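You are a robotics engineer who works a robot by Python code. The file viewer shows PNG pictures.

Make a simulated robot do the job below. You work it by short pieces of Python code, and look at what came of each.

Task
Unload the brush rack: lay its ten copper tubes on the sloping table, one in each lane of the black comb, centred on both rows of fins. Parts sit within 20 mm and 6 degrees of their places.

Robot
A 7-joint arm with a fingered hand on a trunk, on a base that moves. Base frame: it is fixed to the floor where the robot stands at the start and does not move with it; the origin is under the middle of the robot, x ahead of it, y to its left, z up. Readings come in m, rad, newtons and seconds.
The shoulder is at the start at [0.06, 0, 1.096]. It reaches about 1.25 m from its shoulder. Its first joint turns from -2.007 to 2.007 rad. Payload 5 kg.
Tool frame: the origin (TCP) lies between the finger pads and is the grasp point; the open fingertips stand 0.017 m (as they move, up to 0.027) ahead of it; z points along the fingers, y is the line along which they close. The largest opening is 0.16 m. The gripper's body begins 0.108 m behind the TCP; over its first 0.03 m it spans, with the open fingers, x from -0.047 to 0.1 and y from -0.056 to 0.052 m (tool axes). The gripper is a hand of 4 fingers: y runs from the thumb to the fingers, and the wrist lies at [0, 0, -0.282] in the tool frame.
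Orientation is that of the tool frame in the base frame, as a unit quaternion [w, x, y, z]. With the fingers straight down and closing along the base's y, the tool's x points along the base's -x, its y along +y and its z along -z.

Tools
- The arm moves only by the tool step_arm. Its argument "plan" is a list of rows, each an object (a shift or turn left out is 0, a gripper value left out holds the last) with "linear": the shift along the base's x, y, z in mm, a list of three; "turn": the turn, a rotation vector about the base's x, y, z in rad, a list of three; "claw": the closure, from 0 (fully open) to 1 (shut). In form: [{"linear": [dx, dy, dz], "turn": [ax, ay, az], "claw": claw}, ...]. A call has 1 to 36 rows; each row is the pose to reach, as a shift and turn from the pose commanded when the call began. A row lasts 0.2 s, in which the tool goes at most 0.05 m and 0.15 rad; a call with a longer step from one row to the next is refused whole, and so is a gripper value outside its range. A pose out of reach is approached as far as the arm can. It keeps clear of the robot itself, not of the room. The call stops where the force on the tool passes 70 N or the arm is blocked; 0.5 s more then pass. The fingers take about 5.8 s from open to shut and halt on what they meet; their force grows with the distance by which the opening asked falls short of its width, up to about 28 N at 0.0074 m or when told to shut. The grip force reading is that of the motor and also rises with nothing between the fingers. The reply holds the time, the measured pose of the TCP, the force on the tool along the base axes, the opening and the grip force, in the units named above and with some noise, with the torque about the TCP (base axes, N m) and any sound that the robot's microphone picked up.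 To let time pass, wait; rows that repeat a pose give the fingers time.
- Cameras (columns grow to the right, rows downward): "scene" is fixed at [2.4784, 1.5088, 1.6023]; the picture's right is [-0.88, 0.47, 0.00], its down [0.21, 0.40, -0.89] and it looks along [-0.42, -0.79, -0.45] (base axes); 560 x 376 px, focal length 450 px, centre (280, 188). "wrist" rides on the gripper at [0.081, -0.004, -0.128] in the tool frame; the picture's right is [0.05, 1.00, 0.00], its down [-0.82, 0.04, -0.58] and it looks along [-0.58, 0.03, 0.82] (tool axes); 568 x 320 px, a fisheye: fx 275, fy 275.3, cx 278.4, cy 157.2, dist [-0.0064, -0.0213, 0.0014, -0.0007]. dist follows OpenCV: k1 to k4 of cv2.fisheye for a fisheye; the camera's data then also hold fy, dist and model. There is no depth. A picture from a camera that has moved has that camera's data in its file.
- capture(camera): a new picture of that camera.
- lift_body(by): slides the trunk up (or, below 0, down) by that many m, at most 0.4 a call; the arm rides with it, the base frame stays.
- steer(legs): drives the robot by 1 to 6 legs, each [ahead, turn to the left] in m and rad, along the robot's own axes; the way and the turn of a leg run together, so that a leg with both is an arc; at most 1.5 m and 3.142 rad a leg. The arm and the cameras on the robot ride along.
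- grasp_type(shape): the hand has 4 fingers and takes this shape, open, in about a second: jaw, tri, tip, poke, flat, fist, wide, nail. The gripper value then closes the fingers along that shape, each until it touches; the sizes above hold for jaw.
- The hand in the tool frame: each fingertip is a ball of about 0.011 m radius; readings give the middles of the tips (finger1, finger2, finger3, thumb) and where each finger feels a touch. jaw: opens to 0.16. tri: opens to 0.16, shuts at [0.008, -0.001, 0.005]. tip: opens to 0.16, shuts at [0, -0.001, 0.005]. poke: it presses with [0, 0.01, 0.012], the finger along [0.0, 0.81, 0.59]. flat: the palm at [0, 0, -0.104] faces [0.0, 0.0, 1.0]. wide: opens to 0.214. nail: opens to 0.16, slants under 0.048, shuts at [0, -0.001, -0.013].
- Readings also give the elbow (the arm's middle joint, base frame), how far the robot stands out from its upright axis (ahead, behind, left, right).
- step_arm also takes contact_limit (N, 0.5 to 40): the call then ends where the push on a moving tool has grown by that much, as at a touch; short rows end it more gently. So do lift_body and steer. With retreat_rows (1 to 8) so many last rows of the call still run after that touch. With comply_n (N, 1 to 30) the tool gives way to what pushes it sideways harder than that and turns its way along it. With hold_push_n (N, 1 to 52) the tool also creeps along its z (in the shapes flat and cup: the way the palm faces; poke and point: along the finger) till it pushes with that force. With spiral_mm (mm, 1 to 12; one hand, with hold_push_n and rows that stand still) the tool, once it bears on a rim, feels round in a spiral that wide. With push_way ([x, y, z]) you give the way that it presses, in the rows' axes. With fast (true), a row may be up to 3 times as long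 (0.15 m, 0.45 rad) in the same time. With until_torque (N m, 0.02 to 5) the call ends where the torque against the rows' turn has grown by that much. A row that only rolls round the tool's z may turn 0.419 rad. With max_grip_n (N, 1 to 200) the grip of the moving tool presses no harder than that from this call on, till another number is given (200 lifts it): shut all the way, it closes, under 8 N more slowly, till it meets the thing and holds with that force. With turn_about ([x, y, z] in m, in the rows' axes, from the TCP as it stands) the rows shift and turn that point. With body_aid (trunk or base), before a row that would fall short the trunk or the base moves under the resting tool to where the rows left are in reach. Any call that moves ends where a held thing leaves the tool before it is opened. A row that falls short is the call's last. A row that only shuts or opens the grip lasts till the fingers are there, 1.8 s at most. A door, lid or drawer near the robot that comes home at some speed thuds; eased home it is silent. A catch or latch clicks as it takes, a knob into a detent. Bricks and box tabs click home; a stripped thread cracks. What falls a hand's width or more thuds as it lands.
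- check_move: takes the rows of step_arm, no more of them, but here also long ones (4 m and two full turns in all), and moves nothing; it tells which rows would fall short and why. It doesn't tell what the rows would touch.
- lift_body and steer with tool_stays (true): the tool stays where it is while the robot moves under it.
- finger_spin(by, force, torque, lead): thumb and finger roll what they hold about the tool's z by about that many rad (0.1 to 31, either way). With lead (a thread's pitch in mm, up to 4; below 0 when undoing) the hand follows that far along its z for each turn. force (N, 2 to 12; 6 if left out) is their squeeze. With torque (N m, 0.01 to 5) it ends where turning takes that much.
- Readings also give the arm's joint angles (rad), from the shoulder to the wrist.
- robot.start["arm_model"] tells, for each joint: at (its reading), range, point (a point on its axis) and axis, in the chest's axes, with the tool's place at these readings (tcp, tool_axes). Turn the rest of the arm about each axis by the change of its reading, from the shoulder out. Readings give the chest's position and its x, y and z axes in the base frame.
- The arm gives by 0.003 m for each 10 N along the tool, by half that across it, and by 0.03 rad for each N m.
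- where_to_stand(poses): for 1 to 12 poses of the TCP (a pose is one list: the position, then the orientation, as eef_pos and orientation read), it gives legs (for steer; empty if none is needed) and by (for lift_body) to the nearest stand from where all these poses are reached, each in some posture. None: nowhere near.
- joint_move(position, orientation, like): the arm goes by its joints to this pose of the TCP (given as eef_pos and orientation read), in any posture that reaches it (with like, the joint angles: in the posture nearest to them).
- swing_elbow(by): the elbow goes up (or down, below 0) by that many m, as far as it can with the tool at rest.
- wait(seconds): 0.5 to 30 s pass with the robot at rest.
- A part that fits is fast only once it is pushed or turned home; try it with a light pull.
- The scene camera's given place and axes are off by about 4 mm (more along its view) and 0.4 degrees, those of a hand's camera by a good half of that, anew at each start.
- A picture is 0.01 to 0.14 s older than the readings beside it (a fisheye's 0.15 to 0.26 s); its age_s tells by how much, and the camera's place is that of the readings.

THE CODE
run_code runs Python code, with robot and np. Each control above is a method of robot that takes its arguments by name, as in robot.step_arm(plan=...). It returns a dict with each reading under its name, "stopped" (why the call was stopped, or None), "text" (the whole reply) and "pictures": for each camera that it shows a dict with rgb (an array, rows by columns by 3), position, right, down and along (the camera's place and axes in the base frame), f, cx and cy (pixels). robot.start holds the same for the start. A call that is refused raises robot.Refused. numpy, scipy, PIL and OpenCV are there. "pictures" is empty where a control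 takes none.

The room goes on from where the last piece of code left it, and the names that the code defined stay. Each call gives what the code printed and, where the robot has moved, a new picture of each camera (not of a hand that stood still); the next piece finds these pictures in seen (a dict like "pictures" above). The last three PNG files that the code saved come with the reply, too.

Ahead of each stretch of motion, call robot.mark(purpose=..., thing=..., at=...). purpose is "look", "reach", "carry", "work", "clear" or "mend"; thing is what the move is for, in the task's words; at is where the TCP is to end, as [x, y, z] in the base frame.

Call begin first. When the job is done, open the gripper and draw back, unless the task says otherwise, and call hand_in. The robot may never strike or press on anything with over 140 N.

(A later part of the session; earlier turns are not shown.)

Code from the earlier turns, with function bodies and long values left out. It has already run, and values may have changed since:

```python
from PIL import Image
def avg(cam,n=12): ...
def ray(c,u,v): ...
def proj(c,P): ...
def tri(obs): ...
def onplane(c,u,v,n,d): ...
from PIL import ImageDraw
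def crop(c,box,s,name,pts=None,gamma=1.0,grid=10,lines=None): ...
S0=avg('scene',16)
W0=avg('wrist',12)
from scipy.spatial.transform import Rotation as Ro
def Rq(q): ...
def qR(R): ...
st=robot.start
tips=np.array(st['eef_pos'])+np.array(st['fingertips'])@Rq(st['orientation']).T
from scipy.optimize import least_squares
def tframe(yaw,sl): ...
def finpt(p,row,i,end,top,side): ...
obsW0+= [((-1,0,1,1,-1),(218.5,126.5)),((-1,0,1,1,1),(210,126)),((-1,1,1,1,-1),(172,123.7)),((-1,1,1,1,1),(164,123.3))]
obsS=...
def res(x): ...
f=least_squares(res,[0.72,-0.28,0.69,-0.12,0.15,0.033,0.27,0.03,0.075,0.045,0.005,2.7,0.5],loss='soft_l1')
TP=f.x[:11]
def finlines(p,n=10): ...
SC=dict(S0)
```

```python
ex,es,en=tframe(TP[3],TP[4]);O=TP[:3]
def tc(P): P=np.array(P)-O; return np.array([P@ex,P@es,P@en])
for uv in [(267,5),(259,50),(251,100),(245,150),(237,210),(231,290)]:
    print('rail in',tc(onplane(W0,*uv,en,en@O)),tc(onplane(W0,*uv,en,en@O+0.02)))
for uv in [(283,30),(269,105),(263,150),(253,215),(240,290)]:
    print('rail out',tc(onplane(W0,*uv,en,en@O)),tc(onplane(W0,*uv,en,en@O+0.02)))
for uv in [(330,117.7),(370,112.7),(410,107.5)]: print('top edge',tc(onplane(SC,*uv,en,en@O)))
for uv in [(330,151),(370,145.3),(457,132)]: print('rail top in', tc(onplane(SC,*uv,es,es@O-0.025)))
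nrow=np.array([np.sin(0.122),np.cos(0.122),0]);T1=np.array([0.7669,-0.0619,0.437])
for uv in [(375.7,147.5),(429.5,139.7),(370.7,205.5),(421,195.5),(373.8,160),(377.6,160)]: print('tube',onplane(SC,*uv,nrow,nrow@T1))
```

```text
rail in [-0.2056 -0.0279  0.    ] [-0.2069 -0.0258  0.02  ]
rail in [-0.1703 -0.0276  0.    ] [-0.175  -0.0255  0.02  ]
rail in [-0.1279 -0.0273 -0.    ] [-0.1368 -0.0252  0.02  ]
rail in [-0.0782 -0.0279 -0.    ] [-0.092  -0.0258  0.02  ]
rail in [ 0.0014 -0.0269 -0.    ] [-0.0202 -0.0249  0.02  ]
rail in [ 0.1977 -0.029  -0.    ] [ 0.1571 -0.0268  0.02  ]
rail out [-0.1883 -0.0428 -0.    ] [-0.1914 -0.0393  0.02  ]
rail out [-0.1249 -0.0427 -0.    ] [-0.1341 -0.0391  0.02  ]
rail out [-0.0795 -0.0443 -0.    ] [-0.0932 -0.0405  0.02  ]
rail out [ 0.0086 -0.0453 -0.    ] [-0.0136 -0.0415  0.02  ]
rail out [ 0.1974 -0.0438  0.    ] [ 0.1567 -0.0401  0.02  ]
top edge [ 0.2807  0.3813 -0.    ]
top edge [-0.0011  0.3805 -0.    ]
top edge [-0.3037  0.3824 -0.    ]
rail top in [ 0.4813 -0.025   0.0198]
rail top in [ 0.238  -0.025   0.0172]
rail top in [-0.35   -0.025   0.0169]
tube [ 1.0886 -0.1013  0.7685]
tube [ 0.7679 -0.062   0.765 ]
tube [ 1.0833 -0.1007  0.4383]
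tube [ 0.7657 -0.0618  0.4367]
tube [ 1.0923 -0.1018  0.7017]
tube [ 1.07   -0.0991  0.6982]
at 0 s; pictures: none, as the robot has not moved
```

```python
from scipy.interpolate import CubicSpline, PchipInterpolator
Z=np.array([0,0,1.])
YAW=-0.1225
def Rot(ax,a): return Ro.from_rotvec(np.array(ax,float)/np.linalg.norm(ax)*a).as_matrix()
Rdown=np.array([[-1,0,0],[0,1,0],[0,0,-1.]])
def Rhand(yaw,pitch,roll,lean=0):
    # pitch 0: fingers down, pi/2: forward. roll about tool z. lean about the heading axis
    return Rot(Z,yaw)@Rot([1,0,0],lean)@Rot([0,-1,0],pitch)@Rdown@Rot(Z,roll)
cmd={'p':np.array([0.6003,-0.2187,0.7566]),'R':Rdown.copy(),'claw':0.0}
def mkrows(poses):
    rows=[];pp,pR=cmd['p'],cmd['R'];ml=ma=0
    for p,R,c in poses:
        r={'linear':[float(a) for a in (p-cmd['p'])*1000],'turn':[float(a) for a in Ro.from_matrix(R@cmd['R'].T).as_rotvec()]}
        if c is not None: r['claw']=float(c)
        ml=max(ml,np.linalg.norm(p-pp));ma=max(ma,Ro.from_matrix(R@pR.T).magnitude());pp,pR=p,R
        rows.append(r)
    return rows,ml,ma
def show(r):
    e=Ro.from_matrix(Rq(r['orientation'])@cmd['R'].T).as_rotvec()
    print('t',r['time_s'],'stop',r['stopped'],'pos',np.array(r['eef_pos']),'err mm',np.round((np.array(r['eef_pos'])-cmd['p'])*1000,1),'rot',np.round(e,3),'F',r['force'],'T',r['ft_torque'],'gap',r['finger_gap'],'grip',r['grip_force'])
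    print('  q',r['joint angles'],'chest',r['chest position'],{k:v for k,v in r.items() if k not in robot.start})
def run(poses,**kw):
    global last
    rows,ml,ma=mkrows(poses)
    r=robot.step_arm(plan=rows,**kw); last=r
    if r['stopped'] is None:
        cmd['p']=np.array(poses[-1][0]);cmd['R']=poses[-1][1]
    else:
        print(r['text']); cmd['p']=np.array(r['eef_pos']);cmd['R']=Rq(r['orientation'])
    for p,R,c in poses:
        if c is not None: cmd['claw']=c
    show(r); return r
def ease(n,a=0.2):
    t=np.linspace(0,1,1001);v=np.minimum(1,np.minimum(t/a,(1-t)/a))+0.05;s=np.cumsum(v);s=(s-s[0])/(s[-1]-s[0])
    return np.interp(np.arange(1,n+1)/n,t,s)
def bez(P,s):
    P=[np.array(p,float) for p in P]
    while len(P)>1: P=[(1-s)*a+s*b for a,b in zip(P[:-1],P[1:])]
    return P[0]
def sm(s,a,b): x=np.clip((s-a)/(b-a),0,1); return x*x*(3-2*x)
er=np.array([np.cos(YAW),np.sin(YAW),0]); el=np.cross(Z,er)
T1=np.array([0.767,-0.062,0.602])
pre=T1-0.075*er
P1=[(bez([cmd['p'],[0.60,-0.10,0.79],[0.62,-0.044,0.64],pre],s),Rhand(YAW*s,np.pi/2*sm(s,0.05,1),np.pi*s),min(0.68,0.68*s*1.2)) for s in ease(32,0.15)]
rows,ml,ma=mkrows(P1);print(ml,ma)
print(robot.check_move(plan=rows)['text'])
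Rg=Rhand(YAW,np.pi/2,np.pi)
tests=[(T1,Rg),(T1+0.36*Z,Rg),(T1+0.32*er,Rg),(T1+0.32*er+0.36*Z,Rg),(O+0.03*en,Rhand(YAW,0,np.pi,0.2)),(O+0.3*es+0.03*en,Rhand(YAW,0,np.pi,0.2))]
print(robot.where_to_stand(poses=[list(map(float,list(p)+qR(R))) for p,R in tests])['text'])
```

```text
0.011394250897098454 0.14842571756659775
would fall short: row 29, 30, 31, 32 (row 29: the arm would meet the robot's body; short by 0.002 m and 1.658 rad; another posture of the arm reaches the last pose; with body_aid the robot looks for a place from which the rows are in reach)
fingertips at the last pose, as now bent (base frame): [[0.688, -0.143, 0.632], [0.688, -0.143, 0.602], [0.688, -0.143, 0.572], [0.708, 0.038, 0.602]]
legs: [[0.075, 0.0]]
by: -0.2
at 0 s; pictures: scene, wrist
```

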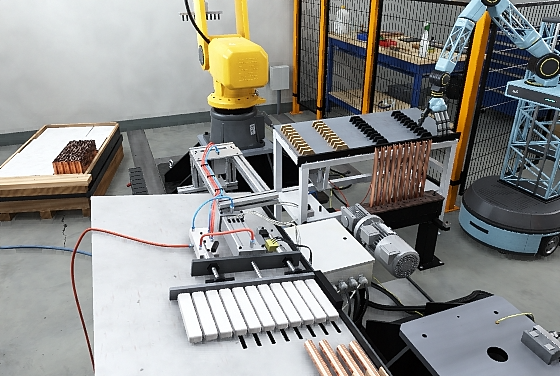

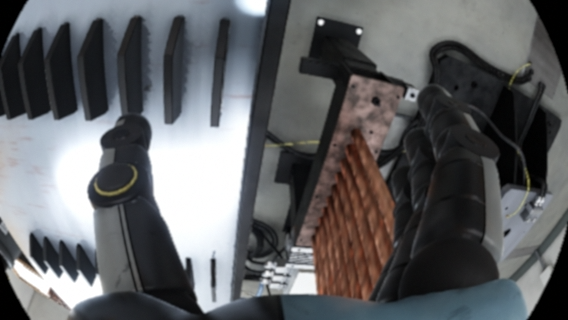

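```python
for r in rows[25:]: print(np.round(r['turn'],2))
def mkrows(poses):
    rows=[];pp,pR=cmd['p'],cmd['R'];ml=ma=0;pv=np.zeros(3)
    for p,R,c in poses:
        v=Ro.from_matrix(R@cmd['R'].T).as_rotvec();n=np.linalg.norm(v)
        if n>1e-6:
            v2=v-2*np.pi*v/n
            if np.linalg.norm(v2-pv)<np.linalg.norm(v-pv): v=v2
        pv=v
        r={'linear':[float(a) for a in (p-cmd['p'])*1000],'turn':[float(a) for a in v]}
        if c is not None: r['claw']=float(c)
        ml=max(ml,np.linalg.norm(p-pp));ma=max(ma,Ro.from_matrix(R@pR.T).magnitude());pp,pR=p,R
        rows.append(r)
    return rows,ml,ma
rows,ml,ma=mkrows(P1);print(robot.check_move(plan=rows)['text'])
AM=robot.start['arm_model']
def fk(q,chest=np.array([0.0005,0.0004,1.0965])):
    R=np.eye(3);t=np.zeros(3);pts=[]
    for i in range(7):
        p=np.array(AM['point'][i]);pts.append(R@p+t+chest)
        Ri=Rot(AM['axis'][i],q[i]-AM['at'][i]);ti=p-Ri@p
        t=R@ti+t;R=R@Ri
    return R@np.array(AM['tcp'])+t+chest,R@np.array(AM['tool_axes']).T,np.array(pts)
rng=np.array(AM['range'])
def ik(p,R,q0,chest=np.array([0.0005,0.0004,1.0965])):
    def f(q):
        a,b,_=fk(q,chest);return np.r_[(a-p)*10,Ro.from_matrix(b@R.T).as_rotvec()*3,(q-q0)*0.02]
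    s=least_squares(f,np.clip(q0,rng[:,0]+1e-3,rng[:,1]-1e-3),bounds=(rng[:,0],rng[:,1]));return s.x,np.linalg.norm(s.fun[:6])
q=np.array(AM['at'])
for p,R,c in P1[3::4]:
    q,e=ik(p,R,q);print(q,round(e,3))
qa=q
for dz in (0,-0.1,-0.2,-0.3):
  q=qa;print(dz)
  for p,R in tests:
    ch=np.array([0,0,1.0965+dz]);q,e=ik(p,R,qa,ch);print(q,round(e,3),fk(q,ch)[2][3])
```

```text
[ 1.91 -0.52 -2.13]
[ 2.03 -0.43 -2.16]
[ 2.13 -0.34 -2.2 ]
[-2.2   0.26  2.23]
[-2.18  0.19  2.19]
[-2.16  0.15  2.17]
[-2.16  0.13  2.16]
every row is in reach
fingertips at the last pose, as now bent (base frame): [[0.688, -0.143, 0.632], [0.688, -0.143, 0.602], [0.688, -0.143, 0.572], [0.708, 0.038, 0.602]]
[ 0.5607  0.7191  0.2569  2.0399 -0.412   0.4301 -1.3453] 0.0
[ 0.3903  0.678   0.1176  2.1459 -0.1989  0.2123 -0.9995] 0.0
[ 0.39    0.7116  0.1585  2.309   0.0523 -0.2442 -0.755 ] 0.0
[ 0.5439  0.934   0.3411  2.4215  0.0367 -0.878  -0.4049] 0.0
[ 0.6832  1.307   0.441   2.375  -0.1806 -1.434  -0.1235] 0.0
[ 0.7706  1.612   0.4706  2.194  -0.4964 -1.6821  0.1781] 0.0
[ 0.8339  1.7912  0.5195  2.0111 -0.7064 -1.7034  0.5483] 0.0
[ 0.8678  1.8388  0.5566  1.9592 -0.7496 -1.6606  0.721 ] 0.0
0
[ 0.8249  1.819   0.6322  1.8308 -0.6846 -1.5383  0.7655] 0.0 [ 0.4012 -0.3317  0.9401]
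[ 1.0061  1.2864  1.0473  2.355  -0.2358 -1.4638  0.5717] 0.0 [ 0.3512 -0.3898  1.2159]
[ 0.4731  1.8707  0.8083  0.9315 -0.5679 -0.951   1.0493] 0.0 [ 0.4908 -0.1854  0.9206]
[ 0.6804  1.3339  0.985   1.5056 -0.1598 -0.9226  0.7123] 0.0 [ 0.4641 -0.2807  1.1905]
[ 0.7436  1.0395  0.4214  1.5283 -0.2702  0.711   1.4006] 0.001 [ 0.4033 -0.2918  1.3155]
[ 0.9926  1.2393  0.4839  0.9548 -0.3301  1.1424  1.0613] 0.001 [ 0.3415 -0.3947  1.2229]
-0.1
[ 0.8695  1.6724  0.7057  2.0259 -0.6011 -1.5467  0.689 ] 0.0 [ 0.3996 -0.3587  0.9132]
[ 1.0894  1.1467  1.2465  2.4    -0.0416 -1.3739  0.5346] 0.0 [ 0.3095 -0.3893  1.1895]
[ 0.5623  1.7094  0.851   1.1813 -0.4693 -0.9762  0.9149] 0.0 [ 0.4922 -0.2339  0.8994]
[ 0.7039  1.192   1.0314  1.5429 -0.0223 -0.8616  0.6625] 0.0 [ 0.4438 -0.2771  1.1606]
[ 1.1391  1.9234  1.9609  1.5546  1.3779 -1.8467 -1.1135] 0.001 [ 0.2946 -0.4138  0.8396]
[ 1.0051  1.1246  0.5105  0.9667 -0.3106  1.2457  1.0735] 0.001 [ 0.3278 -0.3825  1.178 ]
-0.2
[ 0.9147  1.5257  0.8091  2.1844 -0.4878 -1.5357  0.6311] 0.0 [ 0.3897 -0.3771  0.8893]
[ 1.1943  1.0557  1.4853  2.3916  0.1687 -1.2607  0.4465] 0.0 [ 0.2603 -0.3898  1.1393]
[ 0.6201  1.5617  0.9001  1.3494 -0.3589 -0.9733  0.8198] 0.0 [ 0.486  -0.2626  0.8743]
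[ 0.7143  1.0477  1.0579  1.5361  0.1252 -0.7757  0.6214] 0.0 [ 0.4193 -0.2617  1.1276]
[ 1.0902  1.8425  2.0886  1.537   1.4417 -1.9686 -1.0703] 0.0 [ 0.3182 -0.414   0.7832]
[ 1.0087  1.0388  0.5427  0.9164 -0.2982  1.3804  1.0822] 0.001 [ 0.318  -0.368   1.1179]
-0.3
[ 0.9673  1.3763  0.9467  2.3042 -0.3402 -1.5002  0.5904] 0.0 [ 0.3695 -0.3873  0.8683]
[ 1.2761  1.0503  1.74    2.3308  0.3922 -1.1743  0.2597] 0.001 [ 0.2254 -0.3985  1.0512]
[ 0.6613  1.4189  0.9533  1.4614 -0.2376 -0.9482  0.7478] 0.0 [ 0.474  -0.2775  0.8474]
[ 0.7019  0.8976  1.0402  1.4849  0.2855 -0.6607  0.5889] 0.001 [ 0.3924 -0.2323  1.0907]
[ 1.0702  1.6884  2.1212  1.4749  1.5759 -2.0071 -1.0364] 0.0 [ 0.3315 -0.4195  0.7605]
[ 0.9953  0.9889  0.577   0.7918 -0.2987  1.5502  1.0875] 0.001 [ 0.3175 -0.3537  1.0407]
at 0 s; pictures: scene, wrist
```

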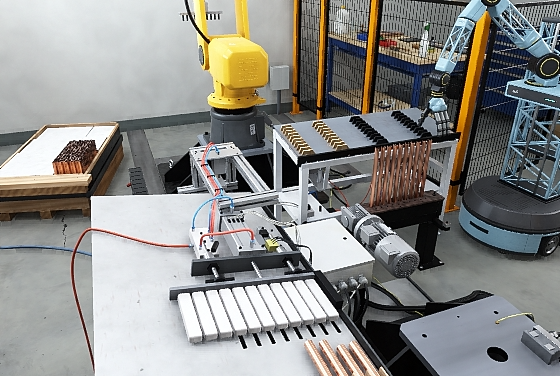

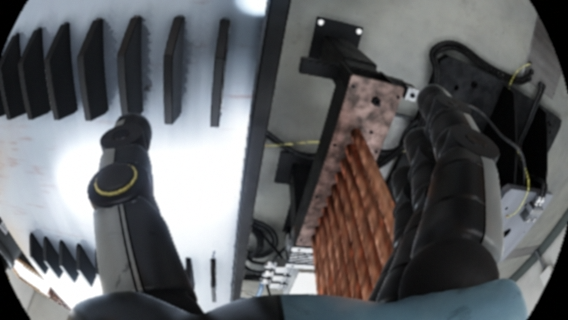

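```python
print('post',onplane(SC,450,208,Z,0),onplane(SC,446,209,Z,0),onplane(SC,453,208,Z,0))
print('table corner',O-0.36*ex-0.04*es, O-0.36*ex+0.38*es)
p0=cmd['p'].copy()
def path1(s): return (bez([p0,[0.60,-0.10,0.80],[0.63,-0.044,0.66],pre],s),Rhand(YAW*s,np.pi/2*sm(s,0.05,1),np.pi*s),min(0.68,0.68*s*1.2))
robot.mark(purpose='reach',thing='copper tube 1',at=[float(a) for a in T1])
r=run([path1(0.55*s) for s in ease(18,0.15)])
print(r['elbow'])
W1=avg('wrist',6)
```

```text
post [ 0.0772 -0.407   0.    ] [ 0.1136 -0.4101  0.    ] [ 0.0581 -0.3968  0.    ]
table corner [ 0.3801 -0.1986  0.6753] [ 0.3288 -0.6116  0.7321]
t 4.1 stop None pos [ 0.6281 -0.0819  0.7056] err mm [ 0.4 -1.8 -0.3] rot [ 0.003  0.002 -0.003] F [1.4, -0.3, 0.2] T [-0.05, -0.04, -0.02] gap 0.081 grip 0.1
  q [0.576, 1.012, 0.379, 2.431, -0.003, -1.063, -0.272] chest [0.0001, -0.0008, 1.0958] {"joints allow a turn about the tool's z of": [2.967, -4.538]}
[0.4414, -0.2318, 1.3266]
at 4 s; pictures: scene, wrist
```

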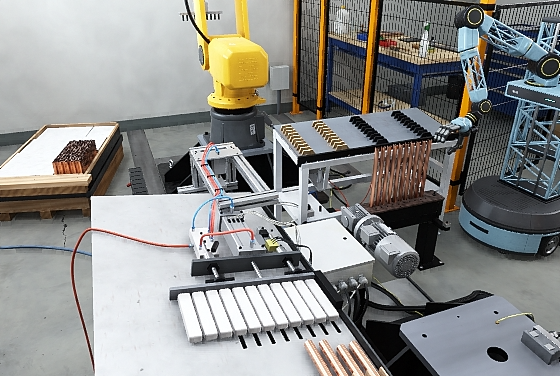

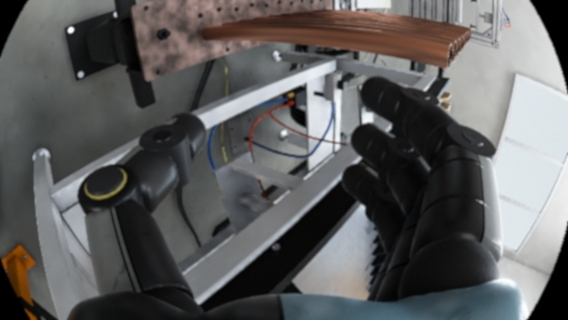

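```python
def ik2(p,R,q0,ey,chest=np.array([0.0,0.0,1.096])):
    def f(q):
        a,b,pts=fk(q,chest);return np.r_[(a-p)*10,Ro.from_matrix(b@R.T).as_rotvec()*3,(pts[3][1]-ey)*1,(q-q0)*0.002]
    s=least_squares(f,np.clip(q0,rng[:,0]+1e-3,rng[:,1]-1e-3),bounds=(rng[:,0],rng[:,1]));return s.x,np.linalg.norm(s.fun[:6])
qn=np.array(r['joint angles'])
for dz in (0,-0.1,0.1):
  for ey in (-0.25,-0.15,0,0.15):
    q,e=ik2(pre,Rg,qn,ey,np.array([0,0,1.096+dz]));print(dz,ey,q,round(e,3))
crop(W1,(120,0,300,100),8,'a.png',pts=[T1-0.165*Z,[0.6957,-0.0369,0.4372],[0.7653,-0.0304,0.4356],[0.6529,-0.0894,0.434]])
crop(W1,(380,0,500,90),12,'b.png',pts=[T1+0.165*Z+k*0.0355*er for k in range(10)],gamma=0.7)
```

```text
0 -0.25 [ 0.5657  1.6899  0.3654  1.9595 -0.4765 -1.866   1.0159] 0.0
0 -0.15 [ 0.324   1.62    0.1966  1.9595 -0.2241 -1.9589  1.2842] 0.0
0 0 [-0.0033  1.5942 -0.0404  1.9594  0.1378 -1.9743  1.666 ] 0.0
0 0.15 [-0.3316  1.647  -0.2759  1.9594  0.4785 -1.8649  2.0277] 0.0
-0.1 -0.25 [ 0.5552  1.494   0.3883  2.1608 -0.3915 -1.8946  1.0233] 0.0
-0.1 -0.15 [ 0.323   1.4223  0.2117  2.1608 -0.179  -1.9679  1.2888] 0.0
-0.1 0 [-0.0036  1.395  -0.0438  2.1608  0.1289 -1.9767  1.6655] 0.0
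-0.1 0.15 [-0.3292  1.4509 -0.2968  2.1608  0.4174 -1.8811  2.0257] 0.0
0.1 -0.25 [ 0.607   1.89    0.3775  1.7234 -0.5799 -1.7857  1.0048] 0.0
0.1 -0.15 [ 0.3399  1.8134  0.1999  1.7234 -0.2767 -1.906   1.2769] 0.0
0.1 0 [-0.0033  1.7861 -0.0388  1.7233  0.1433 -1.9304  1.6599] 0.0
0.1 0.15 [-0.3496  1.8402 -0.2772  1.7233  0.5427 -1.8058  2.0205] 0.0
at 4 s; pictures: a.png, b.png
```

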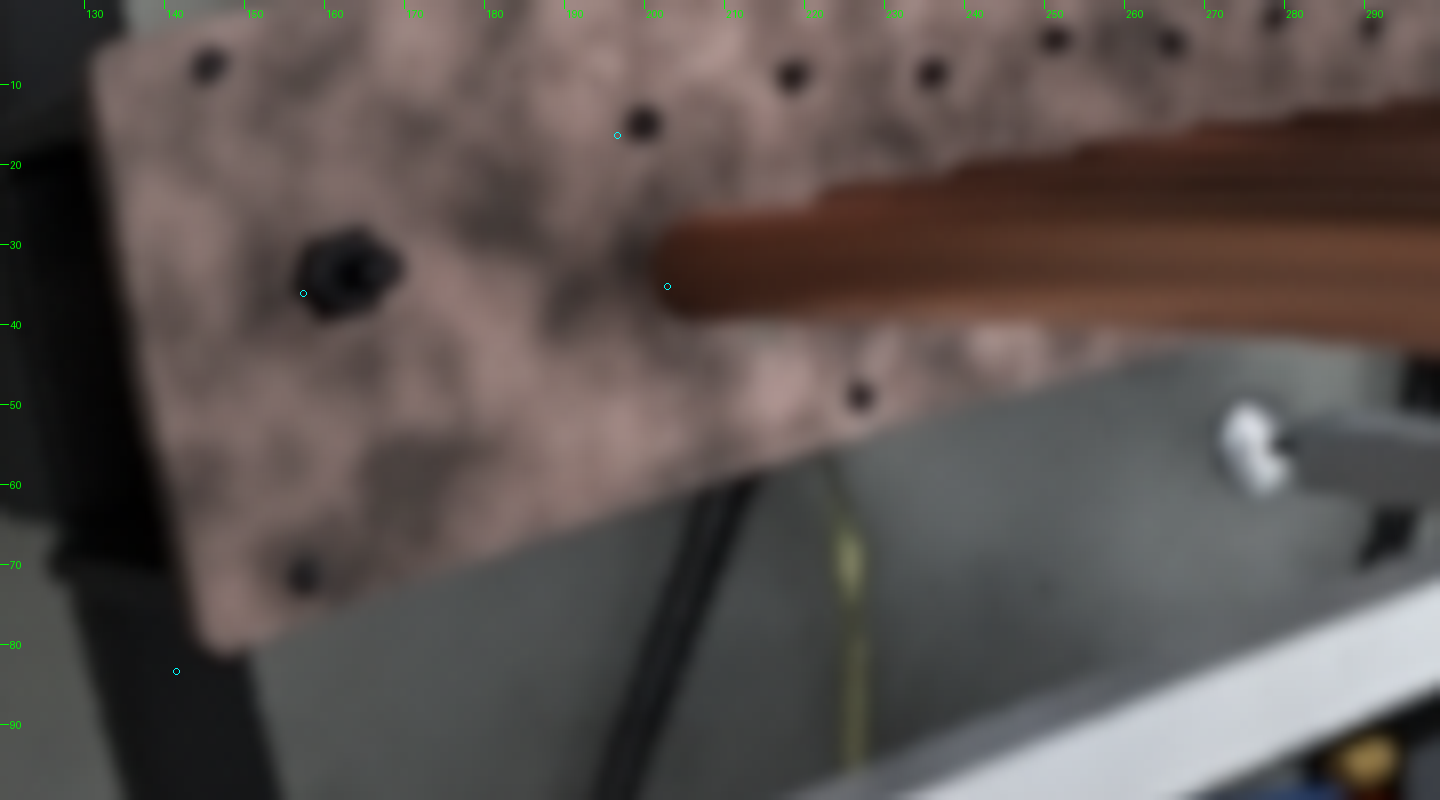

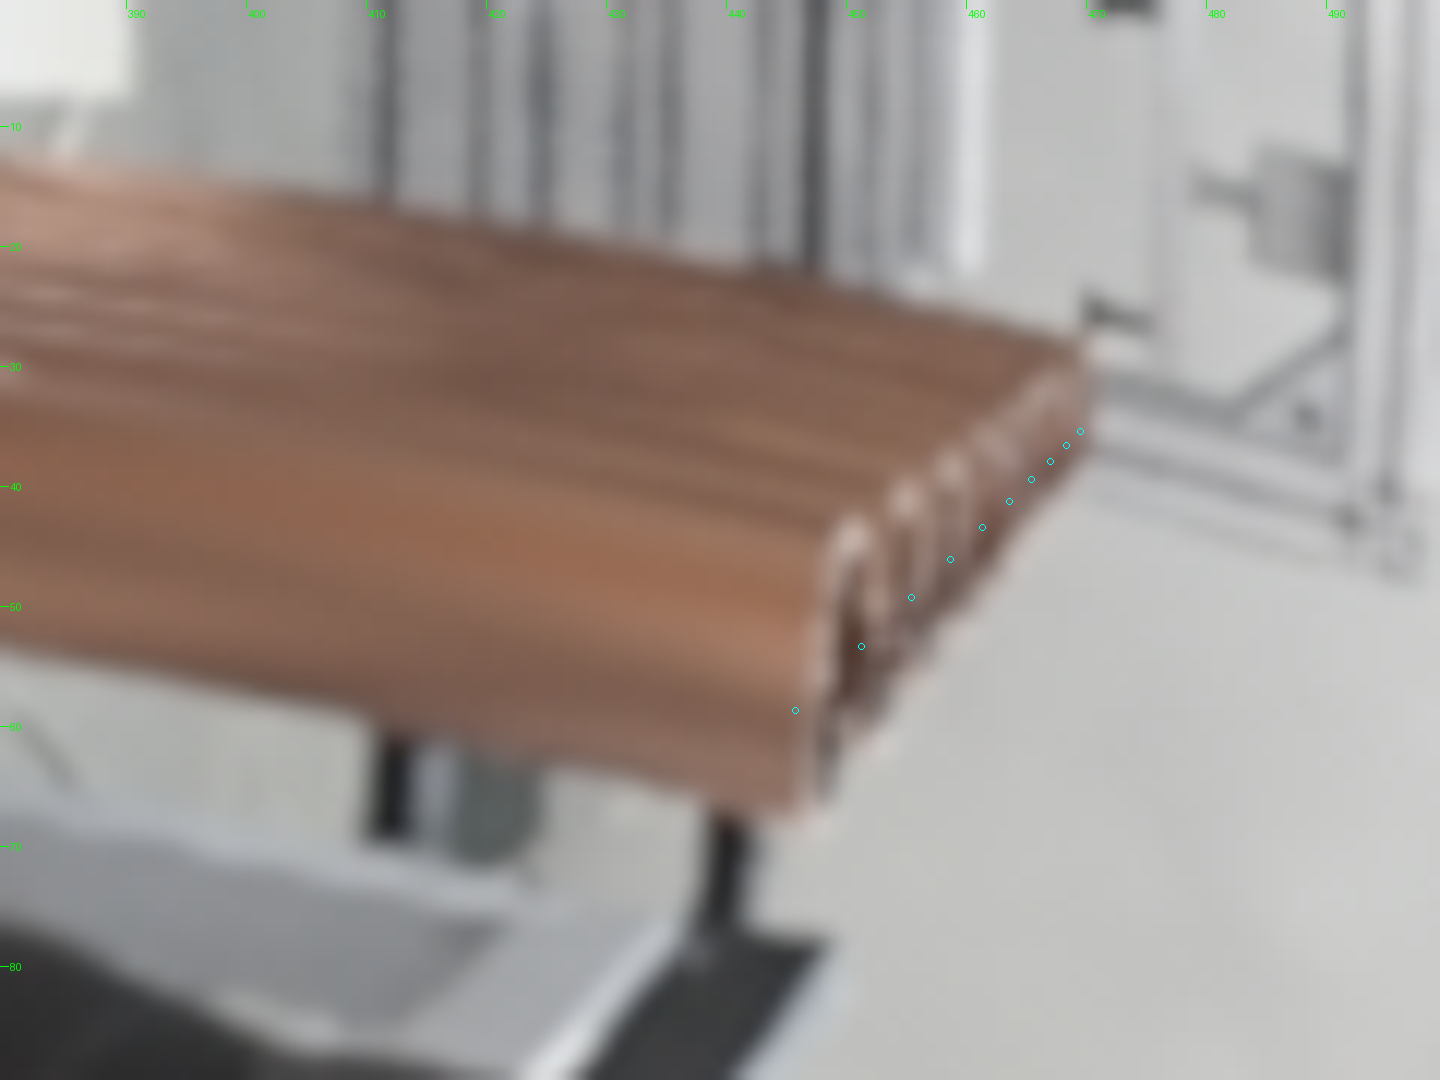

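```python
for n,a,b in [('c1',(351,73.5),(145,82.5)),('c2',(405,86),(130,6)),('h1',(353,85.7),(157.3,71.3)),('h2',(397.7,96.5),(145.5,7.7)),('hole',(370.7,131.5),(199.8,14.9)),('h3',(334.2,144.5),(227,49)),('t1',(355.5,132),(207.3,32.7))]:
    print(n,*tri([(W0,*a),(W1,*b)]))
def cyc(k,h=0.2):
    T=T1+k*0.0355*er;L=O+es*(-0.017+0.034*k)+0.025*en;out=[]
    for s in np.linspace(0,1,3): out.append((T-0.05*er*(1-s),Rg))
    for s in np.linspace(0,1,5): out.append((T+h*s*Z,Rg))
    for s in np.linspace(0,1,10): out.append((bez([T+h*Z,T+(h+0.1)*Z-0.05*er,L+0.2*Z,L],s),Rhand(YAW,np.pi/2*(1-sm(s,0,0.8)),np.pi,0.2*s)))
    p2=T+(0.0355-0.05)*er
    for s in np.linspace(0,1,10): out.append((bez([L,L+0.15*Z,p2+0.25*Z-0.08*er,p2-0.05*er,p2],s),Rhand(YAW,np.pi/2*(sm(s,0.2,1)),np.pi,0.2*(1-s))))
    return out
for ey in (-0.15,0.0,0.1,0.15):
    q,e=ik2(pre+0.02*er,Rg,qn,ey);print(ey,q)
    for k in range(10):
        qs=[]
        for p,R in cyc(k): q,e=ik(p,R,q);qs.append(q)
        qs=np.array(qs)
        if k in(0,1,4,9): print('  ',k,fk(qs[2])[2][3],qs.min(0).round(2),qs.max(0).round(2))
```

```text
c1 [ 0.6554 -0.0901  0.4349] [array([-0.1,  1.3]), array([-1.5,  0.6])]
c2 [0.6665 0.0178 0.4368] [array([-0.1,  1.8]), array([-2.4,  1. ])]
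h1 [ 0.6771 -0.0834  0.437 ] [array([-0.1,  1.4]), array([-1.6,  0.6])]
h2 [0.688  0.0077 0.437 ] [array([-0.1,  1.2]), array([-1.6,  0.6])]
hole [ 0.7673 -0.0297  0.4367] [array([0. , 1.4]), array([-1.8,  0.6])]
h3 [ 0.8017 -0.0983  0.4364] [array([0.1, 1.3]), array([-1.6,  0.5])]
t1 [ 0.7715 -0.0605  0.437 ] [array([0.1, 1.8]), array([-2.2,  0.8])]
-0.15 [ 0.3241  1.6088  0.2033  1.9276 -0.2181 -1.9158  1.2885]
   0 [ 0.5363 -0.1479  1.0463] [ 0.28  0.59  0.18  1.54 -0.22 -1.91  1.27] [ 0.63  1.61  0.36  2.36 -0.02  0.75  1.44]
   1 [ 0.5428 -0.1285  1.0543] [ 0.27  0.61  0.18  1.51 -0.16 -1.84  1.28] [ 0.7   1.58  0.36  2.29 -0.04  0.78  1.48]
   4 [ 0.5451 -0.1182  1.0514] [ 0.26  0.68  0.2   1.37 -0.18 -1.61  1.19] [ 0.82  1.58  0.41  2.07 -0.04  0.89  1.47]
   9 [ 0.5396 -0.0895  0.9809] [ 0.21  0.84  0.22  0.94 -0.21 -1.21  1.01] [ 0.94  1.72  0.44  1.7  -0.05  1.13  1.47]
0.0 [-0.0038  1.5826 -0.0455  1.9276  0.1354 -1.9306  1.6647]
   0 [ 0.56   -0.0022  1.0585] [-0.01  0.56 -0.13  1.54 -0.46 -1.92  1.44] [0.75 1.58 0.49 2.36 0.13 0.77 1.91]
   1 [ 0.5518 -0.0907  1.0602] [ 0.19  0.6   0.11  1.51 -0.22 -1.85  1.33] [ 0.73  1.57  0.4   2.29 -0.03  0.79  1.6 ]
   4 [ 0.5453 -0.1175  1.0516] [ 0.26  0.68  0.19  1.37 -0.18 -1.61  1.19] [ 0.82  1.58  0.41  2.07 -0.04  0.89  1.47]
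   9 [ 0.5396 -0.0895  0.9809] [ 0.21  0.84  0.22  0.94 -0.21 -1.21  1.01] [ 0.94  1.72  0.44  1.7  -0.05  1.13  1.47]
0.1 [-0.2204  1.6105 -0.2095  1.9276  0.3603 -1.8728  1.9051]
   0 [0.5498 0.0944 1.0442] [-0.3   0.57 -0.94  1.83 -1.57 -1.86  1.88] [ 0.37  1.61  0.12  2.36  0.4  -0.09  3.  ]
   1 [0.545  0.1148 1.0405] [-0.33  0.6  -1.05  1.76 -1.57 -1.77  1.93] [ 0.34  1.61  0.06  2.29  0.4  -0.12  3.  ]
   4 [0.5435 0.1148 1.0281] [-0.34  0.71 -1.22  1.52 -1.57 -1.53  1.94] [ 0.29  1.63 -0.06  2.07  0.4  -0.22  3.  ]
   9 [0.5383 0.0608 0.9586] [-0.27  0.79 -1.32  0.94 -1.57 -1.43  1.88] [ 0.35  1.77 -0.08  1.71  0.44 -0.27  3.  ]
0.15 [-0.3326  1.6393 -0.2929  1.9275  0.47   -1.8226  2.0232]
   0 [0.5364 0.1422 1.0298] [-0.4   0.59 -0.94  1.83 -1.57 -1.81  1.95] [ 0.37  1.64  0.12  2.36  0.47 -0.09  3.  ]
   1 [0.545  0.1148 1.0405] [-0.33  0.6  -1.05  1.76 -1.57 -1.77  1.93] [ 0.34  1.61  0.06  2.29  0.4  -0.12  3.  ]
   4 [0.5435 0.1148 1.0281] [-0.34  0.71 -1.22  1.52 -1.57 -1.53  1.94] [ 0.29  1.63 -0.06  2.07  0.4  -0.22  3.  ]
   9 [0.5383 0.0608 0.9586] [-0.27  0.79 -1.32  0.94 -1.57 -1.43  1.88] [ 0.35  1.77 -0.08  1.71  0.44 -0.27  3.  ]
at 4 s; pictures: none, as the robot has not moved
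```

```python
T1=np.array([0.7715,-0.0605,0.603]);pre=T1-0.055*er
qt,e=ik2(pre,Rg,qn,-0.17);print(qt)
pp=np.array([fk(qn+(qt-qn)*s)[0] for s in np.linspace(0,1,9)]);print(pp)
if pp[:,0].max()<0.725 and abs(pp[:,1]+0.06).max()<0.06:
    r=robot.joint_move(position=[float(a) for a in pre],orientation=[float(a) for a in qR(Rg)],like=[float(a) for a in qt])
    cmd['p']=pre.copy();cmd['R']=Rg.copy();show(r);print(r['text'])
    W2=avg('wrist',8)
    crop(W2,(0,0,568,320),3,'a.png',pts=[T1,T1-0.166*Z,T1+0.06*Z],grid=20)
```

```text
[ 0.3704  1.6164  0.244   1.9225 -0.2655 -1.8947  1.2328]
[[ 0.6286 -0.08    0.7074]
 [ 0.6573 -0.0819  0.6943]
 [ 0.6814 -0.0824  0.681 ]
 [ 0.7005 -0.0814  0.6677]
 [ 0.7146 -0.0788  0.6545]
 [ 0.7234 -0.0746  0.6414]
 [ 0.7268 -0.0689  0.6285]
 [ 0.7248 -0.0618  0.6158]
 [ 0.7174 -0.0534  0.6035]]
at 4 s; pictures: none, as the robot has not moved
```

```python
tp=np.array(last['fingertips']);dm=[]
for s in np.linspace(0,1,21):
    a,b,_=fk(qn+(qt-qn)*s);w=a+tp@b.T;dm.append(np.linalg.norm(w[:,:2]-T1[:2],axis=1).min()-0.022)
print(np.round(dm,3))
if min(dm)>0.015:
    r=robot.joint_move(position=[float(a) for a in pre],orientation=[float(a) for a in qR(Rg)],like=[float(a) for a in qt])
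    cmd['p']=pre.copy();cmd['R']=Rg.copy();show(r);print(r['text'])
    W2=avg('wrist',8)
    crop(W2,(0,0,568,320),3,'a.png',pts=[T1,T1-0.166*Z,T1+0.06*Z],grid=20)
```

```text
[0.078 0.067 0.057 0.049 0.042 0.037 0.033 0.031 0.029 0.029 0.03  0.031 0.032 0.033 0.033 0.034 0.036 0.039 0.042 0.045 0.048]
t 7.8 stop None pos [ 0.7169 -0.053   0.6028] err mm [-0.   0.8 -0.2] rot [ 0.001 -0.    -0.003] F [-0.6, -1.4, -0.8] T [-0.01, -0.01, 0.01] gap 0.087 grip 0.0
  q [0.377, 1.618, 0.25, 1.923, -0.269, -1.895, 1.227] chest [0.0002, -0.0006, 1.0958] {}
time_s: 7.8
eef_pos: [0.7169, -0.053, 0.6028]
orientation: [0.044, 0.706, -0.045, 0.706]
force: [-0.6, -1.4, -0.8]
ft_torque: [-0.01, -0.01, 0.01]
finger_gap: 0.087
grip_force: 0.0
shape: jaw
fingertips: [[0.0301, 0.0537, 0.0064], [-0.0001, 0.0538, 0.0068], [-0.0296, 0.0541, 0.0067], [0.0, -0.0563, 0.0037]]
joint angles: [0.377, 1.618, 0.25, 1.923, -0.269, -1.895, 1.227]
elbow: [0.5268, -0.1744, 1.0292]
trunk travel left (down, up): [-0.451, 0.539]
robot x, y, heading: [0.0003, -0.0012, 0.001]
stands out: [0.744, 0.31, 0.35, 0.35]
chest position: [0.0002, -0.0006, 1.0958]
chest axes: [[1.0, 0.0, -0.0001], [0.0, 1.0, -0.0001], [0.0001, 0.0001, 1.0]]
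at 8 s; pictures: scene, wrist, a.png
```

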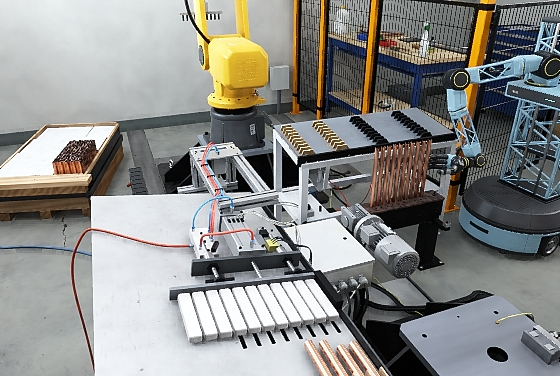

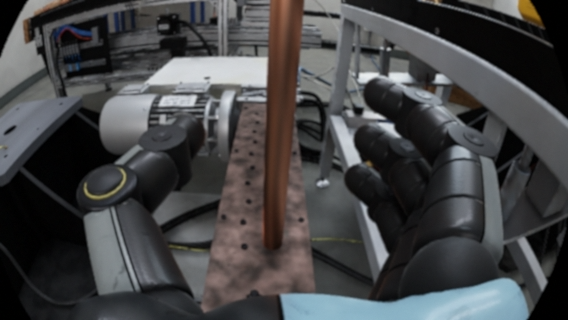

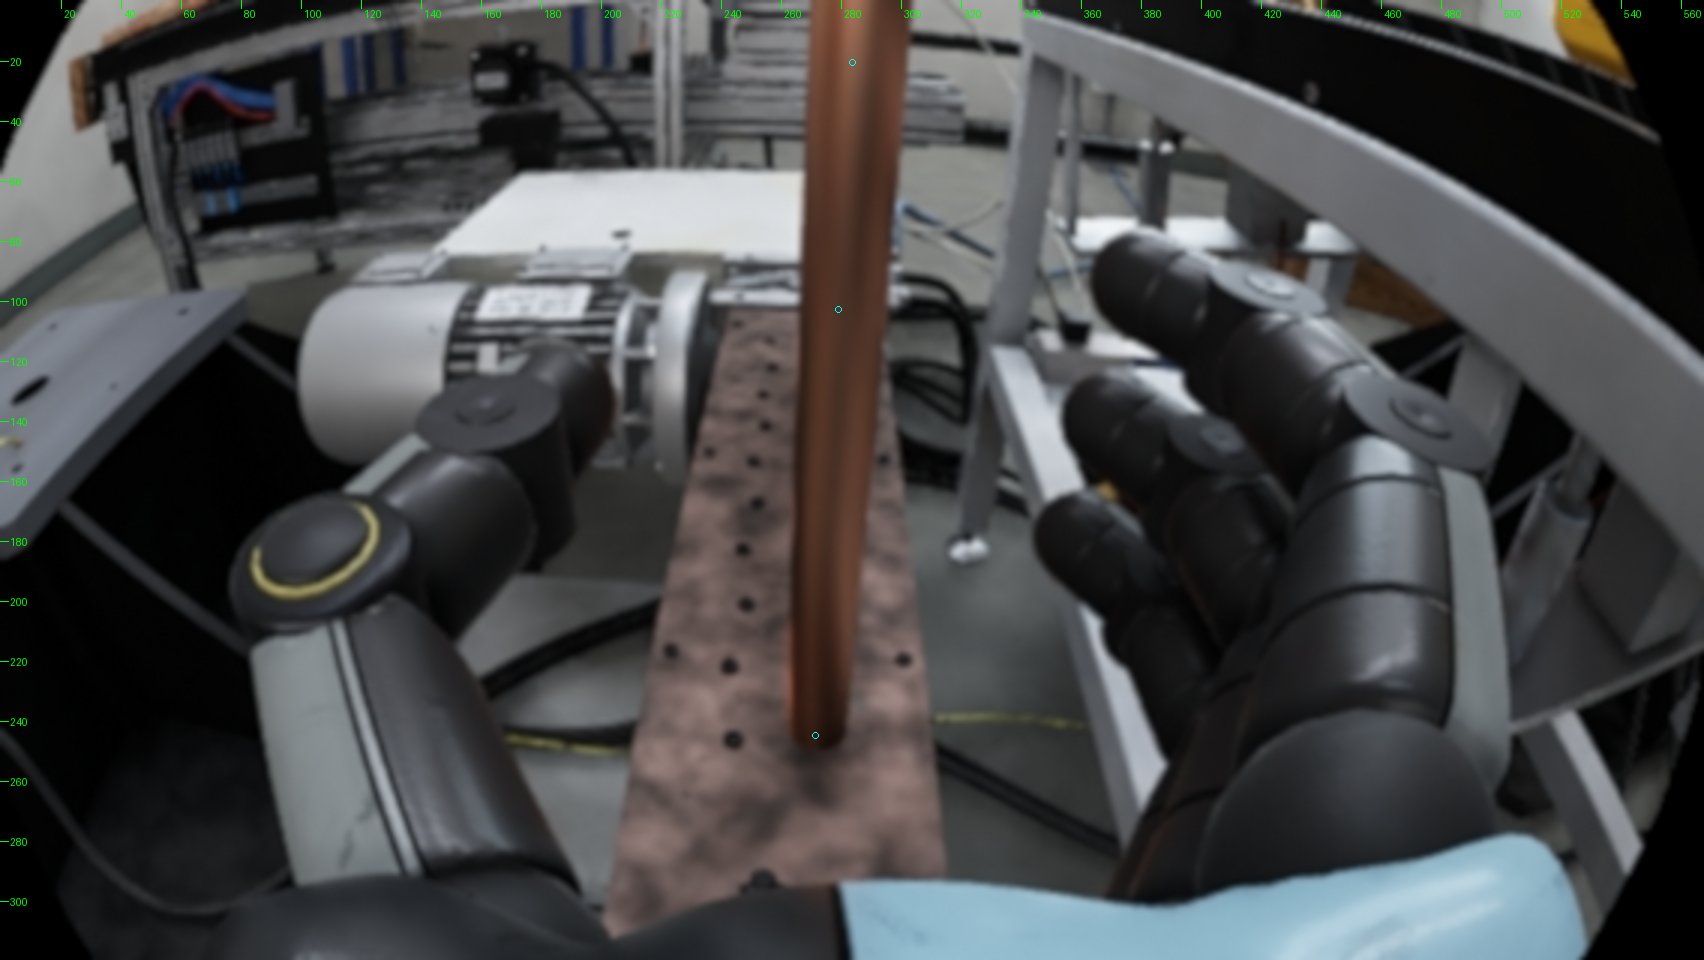

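```python
def corr(c,m):
    B=np.array([c['right'],c['down'],c['along']]).T
    B2=B@Ro.from_rotvec(m[3:6]).as_matrix();d=dict(c)
    d['position']=np.array(c['position'])+B@m[:3];d['right'],d['down'],d['along']=B2.T
    return d
def blob(c,u,v,r=3):
    g=c['rgbf'].mean(2)
    for it in range(3):
        iu,iv=int(round(u)),int(round(v));w=g[max(iv-r,0):iv+r+1,iu-r:iu+r+1]
        yy,xx=np.mgrid[max(iv-r,0):iv+r+1,iu-r:iu+r+1];w=np.clip((np.median(w)+w.min())/2+ (np.median(w)-w.min())*0.2-w,0,None)
        u,v=(w*xx).sum()/w.sum(),(w*yy).sum()/w.sum()
    return u,v
Ws=[W0,W1,W2]
PT=[{0:(370.7,131.5),1:(199.8,14.9),2:(244,246.2)},{0:(334.2,144.5),1:(227,49),2:(300.7,219.5)},{0:(375.8,151),2:(223.2,216.7)},{1:(218.5,9),2:(242.7,221.5)},{1:(236,8.7),2:(248.4,201)},{1:(251.5,4.3),2:(247.2,182.8)},{1:(266,4.7),2:(252,167.4)},{0:(353,85.7),1:(157.3,71.3)},{0:(397.7,96.5),1:(145.5,7.7)},{0:(316.7,196.3),2:(294,152.3)}]
PT=[{k:blob(Ws[k],*uv) for k,uv in p.items()} for p in PT]
X0=np.array([tri([(Ws[k],*uv) for k,uv in p.items()])[0] for p in PT])
def res(x):
    C=[corr(c,x[:6]) for c in Ws];X=x[6:].reshape(-1,3);r=[]
    for p,P in zip(PT,X):
        for k,uv in p.items(): r+=list((proj(C[k],P)[0]-uv)/0.4)
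    r+=list(x[:3]/0.0025)+list(x[3:6]/0.0045)+list((X[:,2]-X[:,2].mean())/0.0005)
    return np.array(r)
f=least_squares(res,np.r_[np.zeros(6),X0.ravel()]);M=f.x[:6];print(M,np.std(f.fun));print(f.x[6:].reshape(-1,3))
def redness(c): a=c.get('rgbf',c['rgb']).astype(float);return (a[...,0]-a[...,2])/(a.sum(2)+10)
g=W2['rgbf']
for v in (10,30,70,100,170,230): print(v,np.round(g[v,258:308,2]).astype(int))
C2=corr(W2,M)
tips=np.array(r['eef_pos'])+np.array(r['fingertips'])@Rq(r['orientation']).T
crop(C2,(160,40,440,270),5,'a.png',pts=tips,gamma=0.7)
```

```text
[ 0.0001  0.002  -0.0029  0.0002 -0.0035  0.0012] 1.5616815823710615
[[ 0.7675 -0.0292  0.4376]
 [ 0.8017 -0.0982  0.4376]
 [ 0.8141 -0.0034  0.4383]
 [ 0.8036 -0.0288  0.4378]
 [ 0.838  -0.0372  0.4378]
 [ 0.8734 -0.0372  0.4378]
 [ 0.9073 -0.0452  0.4378]
 [ 0.6768 -0.0839  0.4376]
 [ 0.6877  0.0078  0.4376]
 [ 0.9411 -0.1139  0.4377]]
10 [116 117 120 126 130 128 122 118 116 111 102  88  73  66  63  61  58  54  51  49  51  55  62  70  78  80  81  79  76  72  67  61  55  50  46  45  44  44  44
  43  42  41  41  45  53  69  86  96 103 108]
30 [128 128 127 125 128 133 137 139 138 130 107  79  62  55  53  50  48  46  45  47  50  54  58  63  65  65  64  61  58  53  49  45  43  41  40  42  43  45  48
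  50  52  56  66  86 106 115 115 111 108 105]
70 [226 226 226 226 226 226 227 220 192 140  82  46  40  40  39  38  37  37  38  40  42  43  44  44  43  41  38  35  33  31  31  32  34  35  36  36  35  34  39
  62 114 152 140 104  77  70  80  99 121 137]
100 [182 186 187 188 189 189 182 154 105  56  34  30  32  33  34  36  37  38  38  39  39  39  38  38  37  36  36  34  35  36  38  39  40  41  41  43  54  80 117
 144 146 123  89  64  51  36  21  17  18  21]
170 [61 62 64 64 63 62 52 32 22 25 31 35 37 38 37 36 36 36 36 38 40 43 46 47 48 49 49 48 47 48 61 81 91 92 91 89 88 86 84 82 80 79 80 86 92 96 96 96 96 97]
230 [ 87  88  88  85  79  62  36  19  17  19  22  23  24  22  21  19  18  17  17  18  21  24  28  34  45  61  76  83  86  89  95 100 106 111 116 121 124 127 128
 129 128 124 118 111 103  98  96  97 100 103]
at 8 s; pictures: a.png
```

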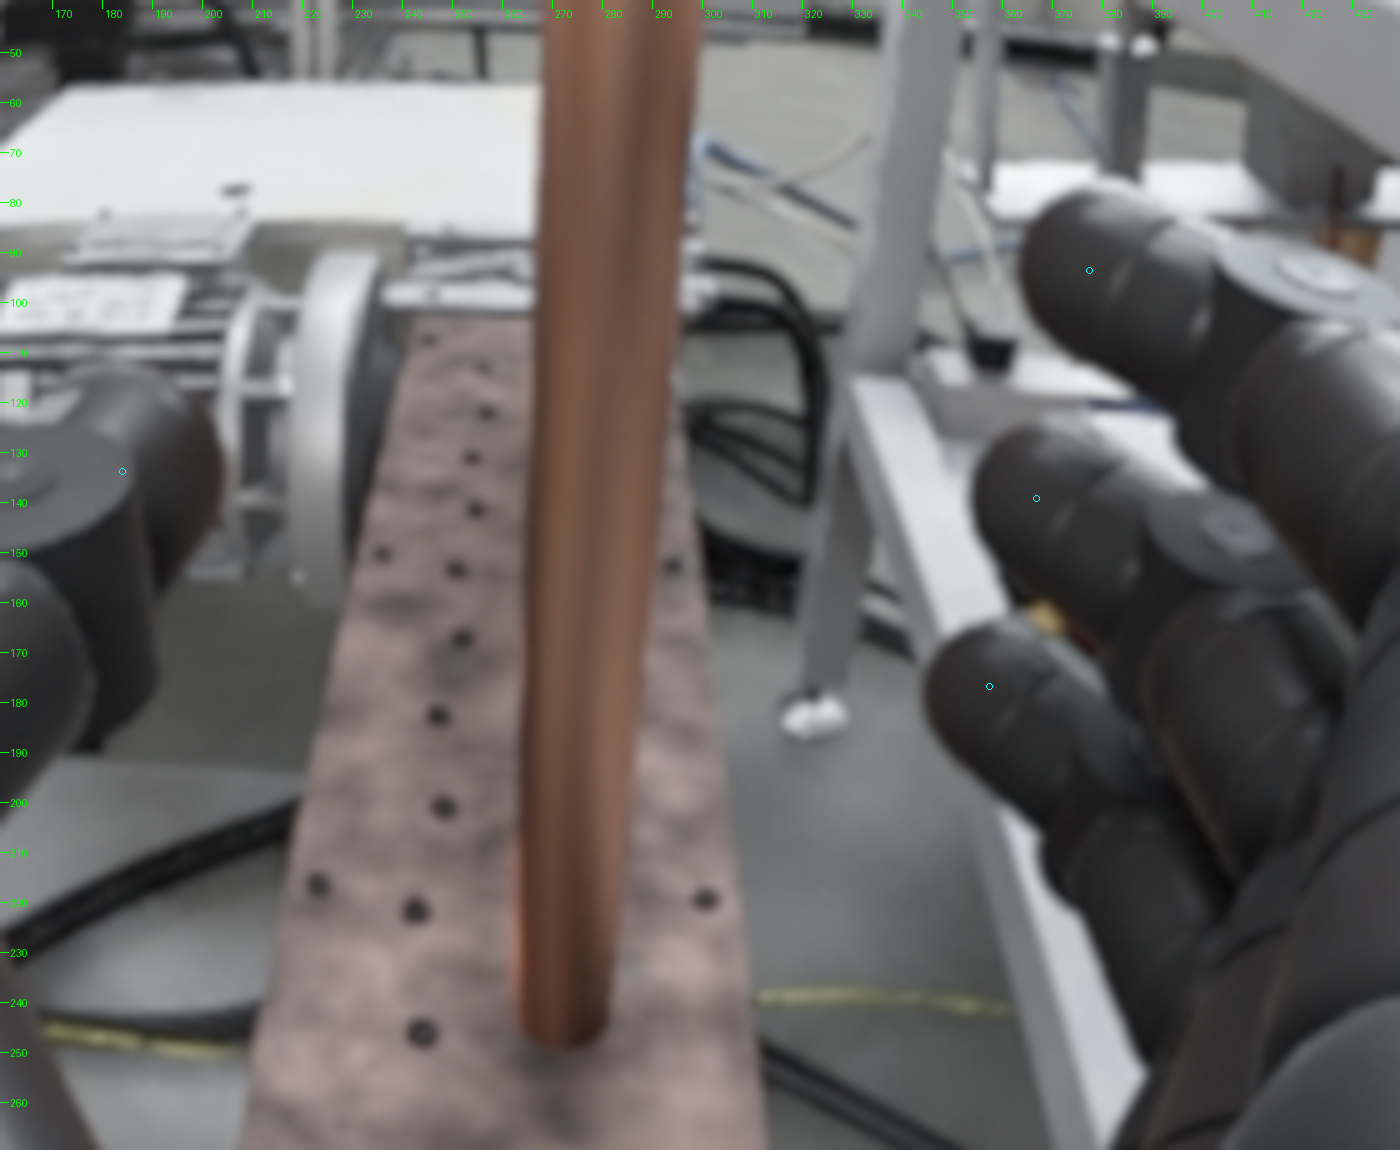

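```python
C0,C1,C2=[corr(c,M) for c in Ws]
E=[(C2,u,v) for v,a,b in [(10,269,303.7),(30,268.3,302),(70,267,297.5),(100,266,295.5),(170,264.3,288.2),(230,263.5,282.7)] for u in (a,b)]+[(C1,449,43),(C1,446.5,68),(C1,380,53.5),(C1,209,26.3),(C1,209,39.3),(C1,250,39.7),(C1,290,43),(C0,370,147.5),(C0,390,191)]
def res(x):
    o=[]
    for c,u,v in E:
        d=ray(c,u,v);a=np.array([x[3],x[4],1]);n=np.cross(d,a);n/=np.linalg.norm(n);o.append((abs(n@(np.array([x[0],x[1],0.603])-c['position']))-x[2])*1000)
    return np.array(o)
f=least_squares(res,[0.7715,-0.0605,0.011,0,0]);print(f.x,f.fun.round(1))
print(onplane(C1,447.7,55.5,er,er@np.r_[f.x[:2],0]), onplane(C2,271.5,249.3,Z,0.4377)+0.011*er)
```

```text
[ 0.7693 -0.0604  0.0104 -0.0045 -0.0029] [ 0.1  1.3 -0.   1.2 -0.2  0.3 -0.2  0.7 -0.4 -0.2 -0.8 -0.   0.7 -0.6 -0.7  0.2 -0.9 -1.2  0.1  0.3  0.5]
[ 0.7692 -0.0604  0.7695] [ 0.7722 -0.0598  0.4377]
at 8 s; pictures: none, as the robot has not moved
```

```python
T1=np.array([0.7700,-0.0604,0.6035])
G=T1-0.004*er-0.001*el
robot.mark(purpose='reach',thing='copper tube 1',at=[float(a) for a in G])
p0=cmd['p'].copy()
r=run([(p0+(G-p0)*s,Rg,0.78) for s in ease(7,0.3)]+[(G,Rg,1.0)],max_grip_n=18)
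print(r['text'])
```

```text
t 11.0 stop None pos [ 0.7673 -0.0608  0.6026] err mm [ 1.4  0.1 -0.9] rot [ 0.001 -0.    -0.001] F [0.7, 0.5, 0.5] T [0.01, -0.03, -0.01] gap 0.0174 grip 17.8
  q [0.375, 1.599, 0.269, 1.838, -0.255, -1.789, 1.237] chest [0.0002, -0.0007, 1.0958] {'touch': [[0.031, 0.0116, 0.0046], [0.0005, 0.01, 0.0047], [-0.0295, 0.0109, 0.0046], [0.0005, -0.0109, 0.0031]], "joints allow a turn about the tool's z of": [1.745, -4.189]}
time_s: 11.0
eef_pos: [0.7673, -0.0608, 0.6026]
orientation: [0.043, 0.706, -0.044, 0.706]
force: [0.7, 0.5, 0.5]
ft_torque: [0.01, -0.03, -0.01]
finger_gap: 0.0174
grip_force: 17.8
shape: jaw
fingertips: [[0.0301, 0.0186, 0.0061], [0.0003, 0.0194, 0.0064], [-0.0306, 0.0193, 0.0065], [0.0, -0.02, 0.0041]]
touch: [[0.031, 0.0116, 0.0046], [0.0005, 0.01, 0.0047], [-0.0295, 0.0109, 0.0046], [0.0005, -0.0109, 0.0031]]
joint angles: [0.375, 1.599, 0.269, 1.838, -0.255, -1.789, 1.237]
elbow: [0.5287, -0.1711, 1.0394]
joints allow a turn about the tool's z of: [1.745, -4.189]
trunk travel left (down, up): [-0.451, 0.539]
robot x, y, heading: [0.0003, -0.0012, 0.001]
stands out: [0.79, 0.31, 0.35, 0.35]
chest position: [0.0002, -0.0007, 1.0958]
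chest axes: [[1.0, 0.0, -0.0001], [0.0, 1.0, 0.0], [0.0001, 0.0, 1.0]]
at 11 s; pictures: scene, wrist
```

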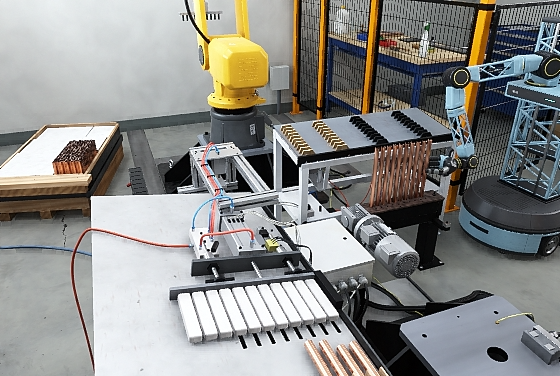

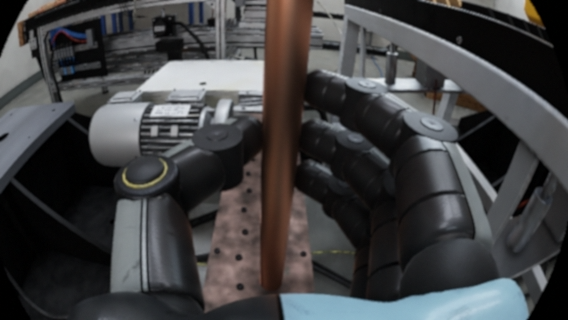

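```python
Wg1=avg('wrist',4)
robot.mark(purpose='carry',thing='copper tube 1',at=[float(a) for a in G+0.14*Z])
r=run([(G+0.14*s*Z,Rg,None) for s in ease(10,0.3)])
S1=avg('scene',10);crop(S1,(390,90,490,210),10,'a.png',gamma=0.7)
```

```text
t 13.5 stop None pos [ 0.7666 -0.0612  0.7425] err mm [ 0.7 -0.3 -1. ] rot [ 0.001  0.001 -0.003] F [-0.3, -0.6, -3.0] T [-0.02, 0.0, 0.02] gap 0.0174 grip 18.2
  q [0.414, 1.325, 0.326, 2.103, -0.199, -1.773, 1.208] chest [0.0014, 0.0, 1.0942] {'touch': [[0.0301, 0.0108, 0.0054], [0.0, 0.0112, 0.0054], [-0.0297, 0.0107, 0.0043], [-0.0007, -0.0112, 0.0031]], "joints allow a turn about the tool's z of": [2.618, -4.712]}
at 13 s; pictures: scene, wrist, a.png
```

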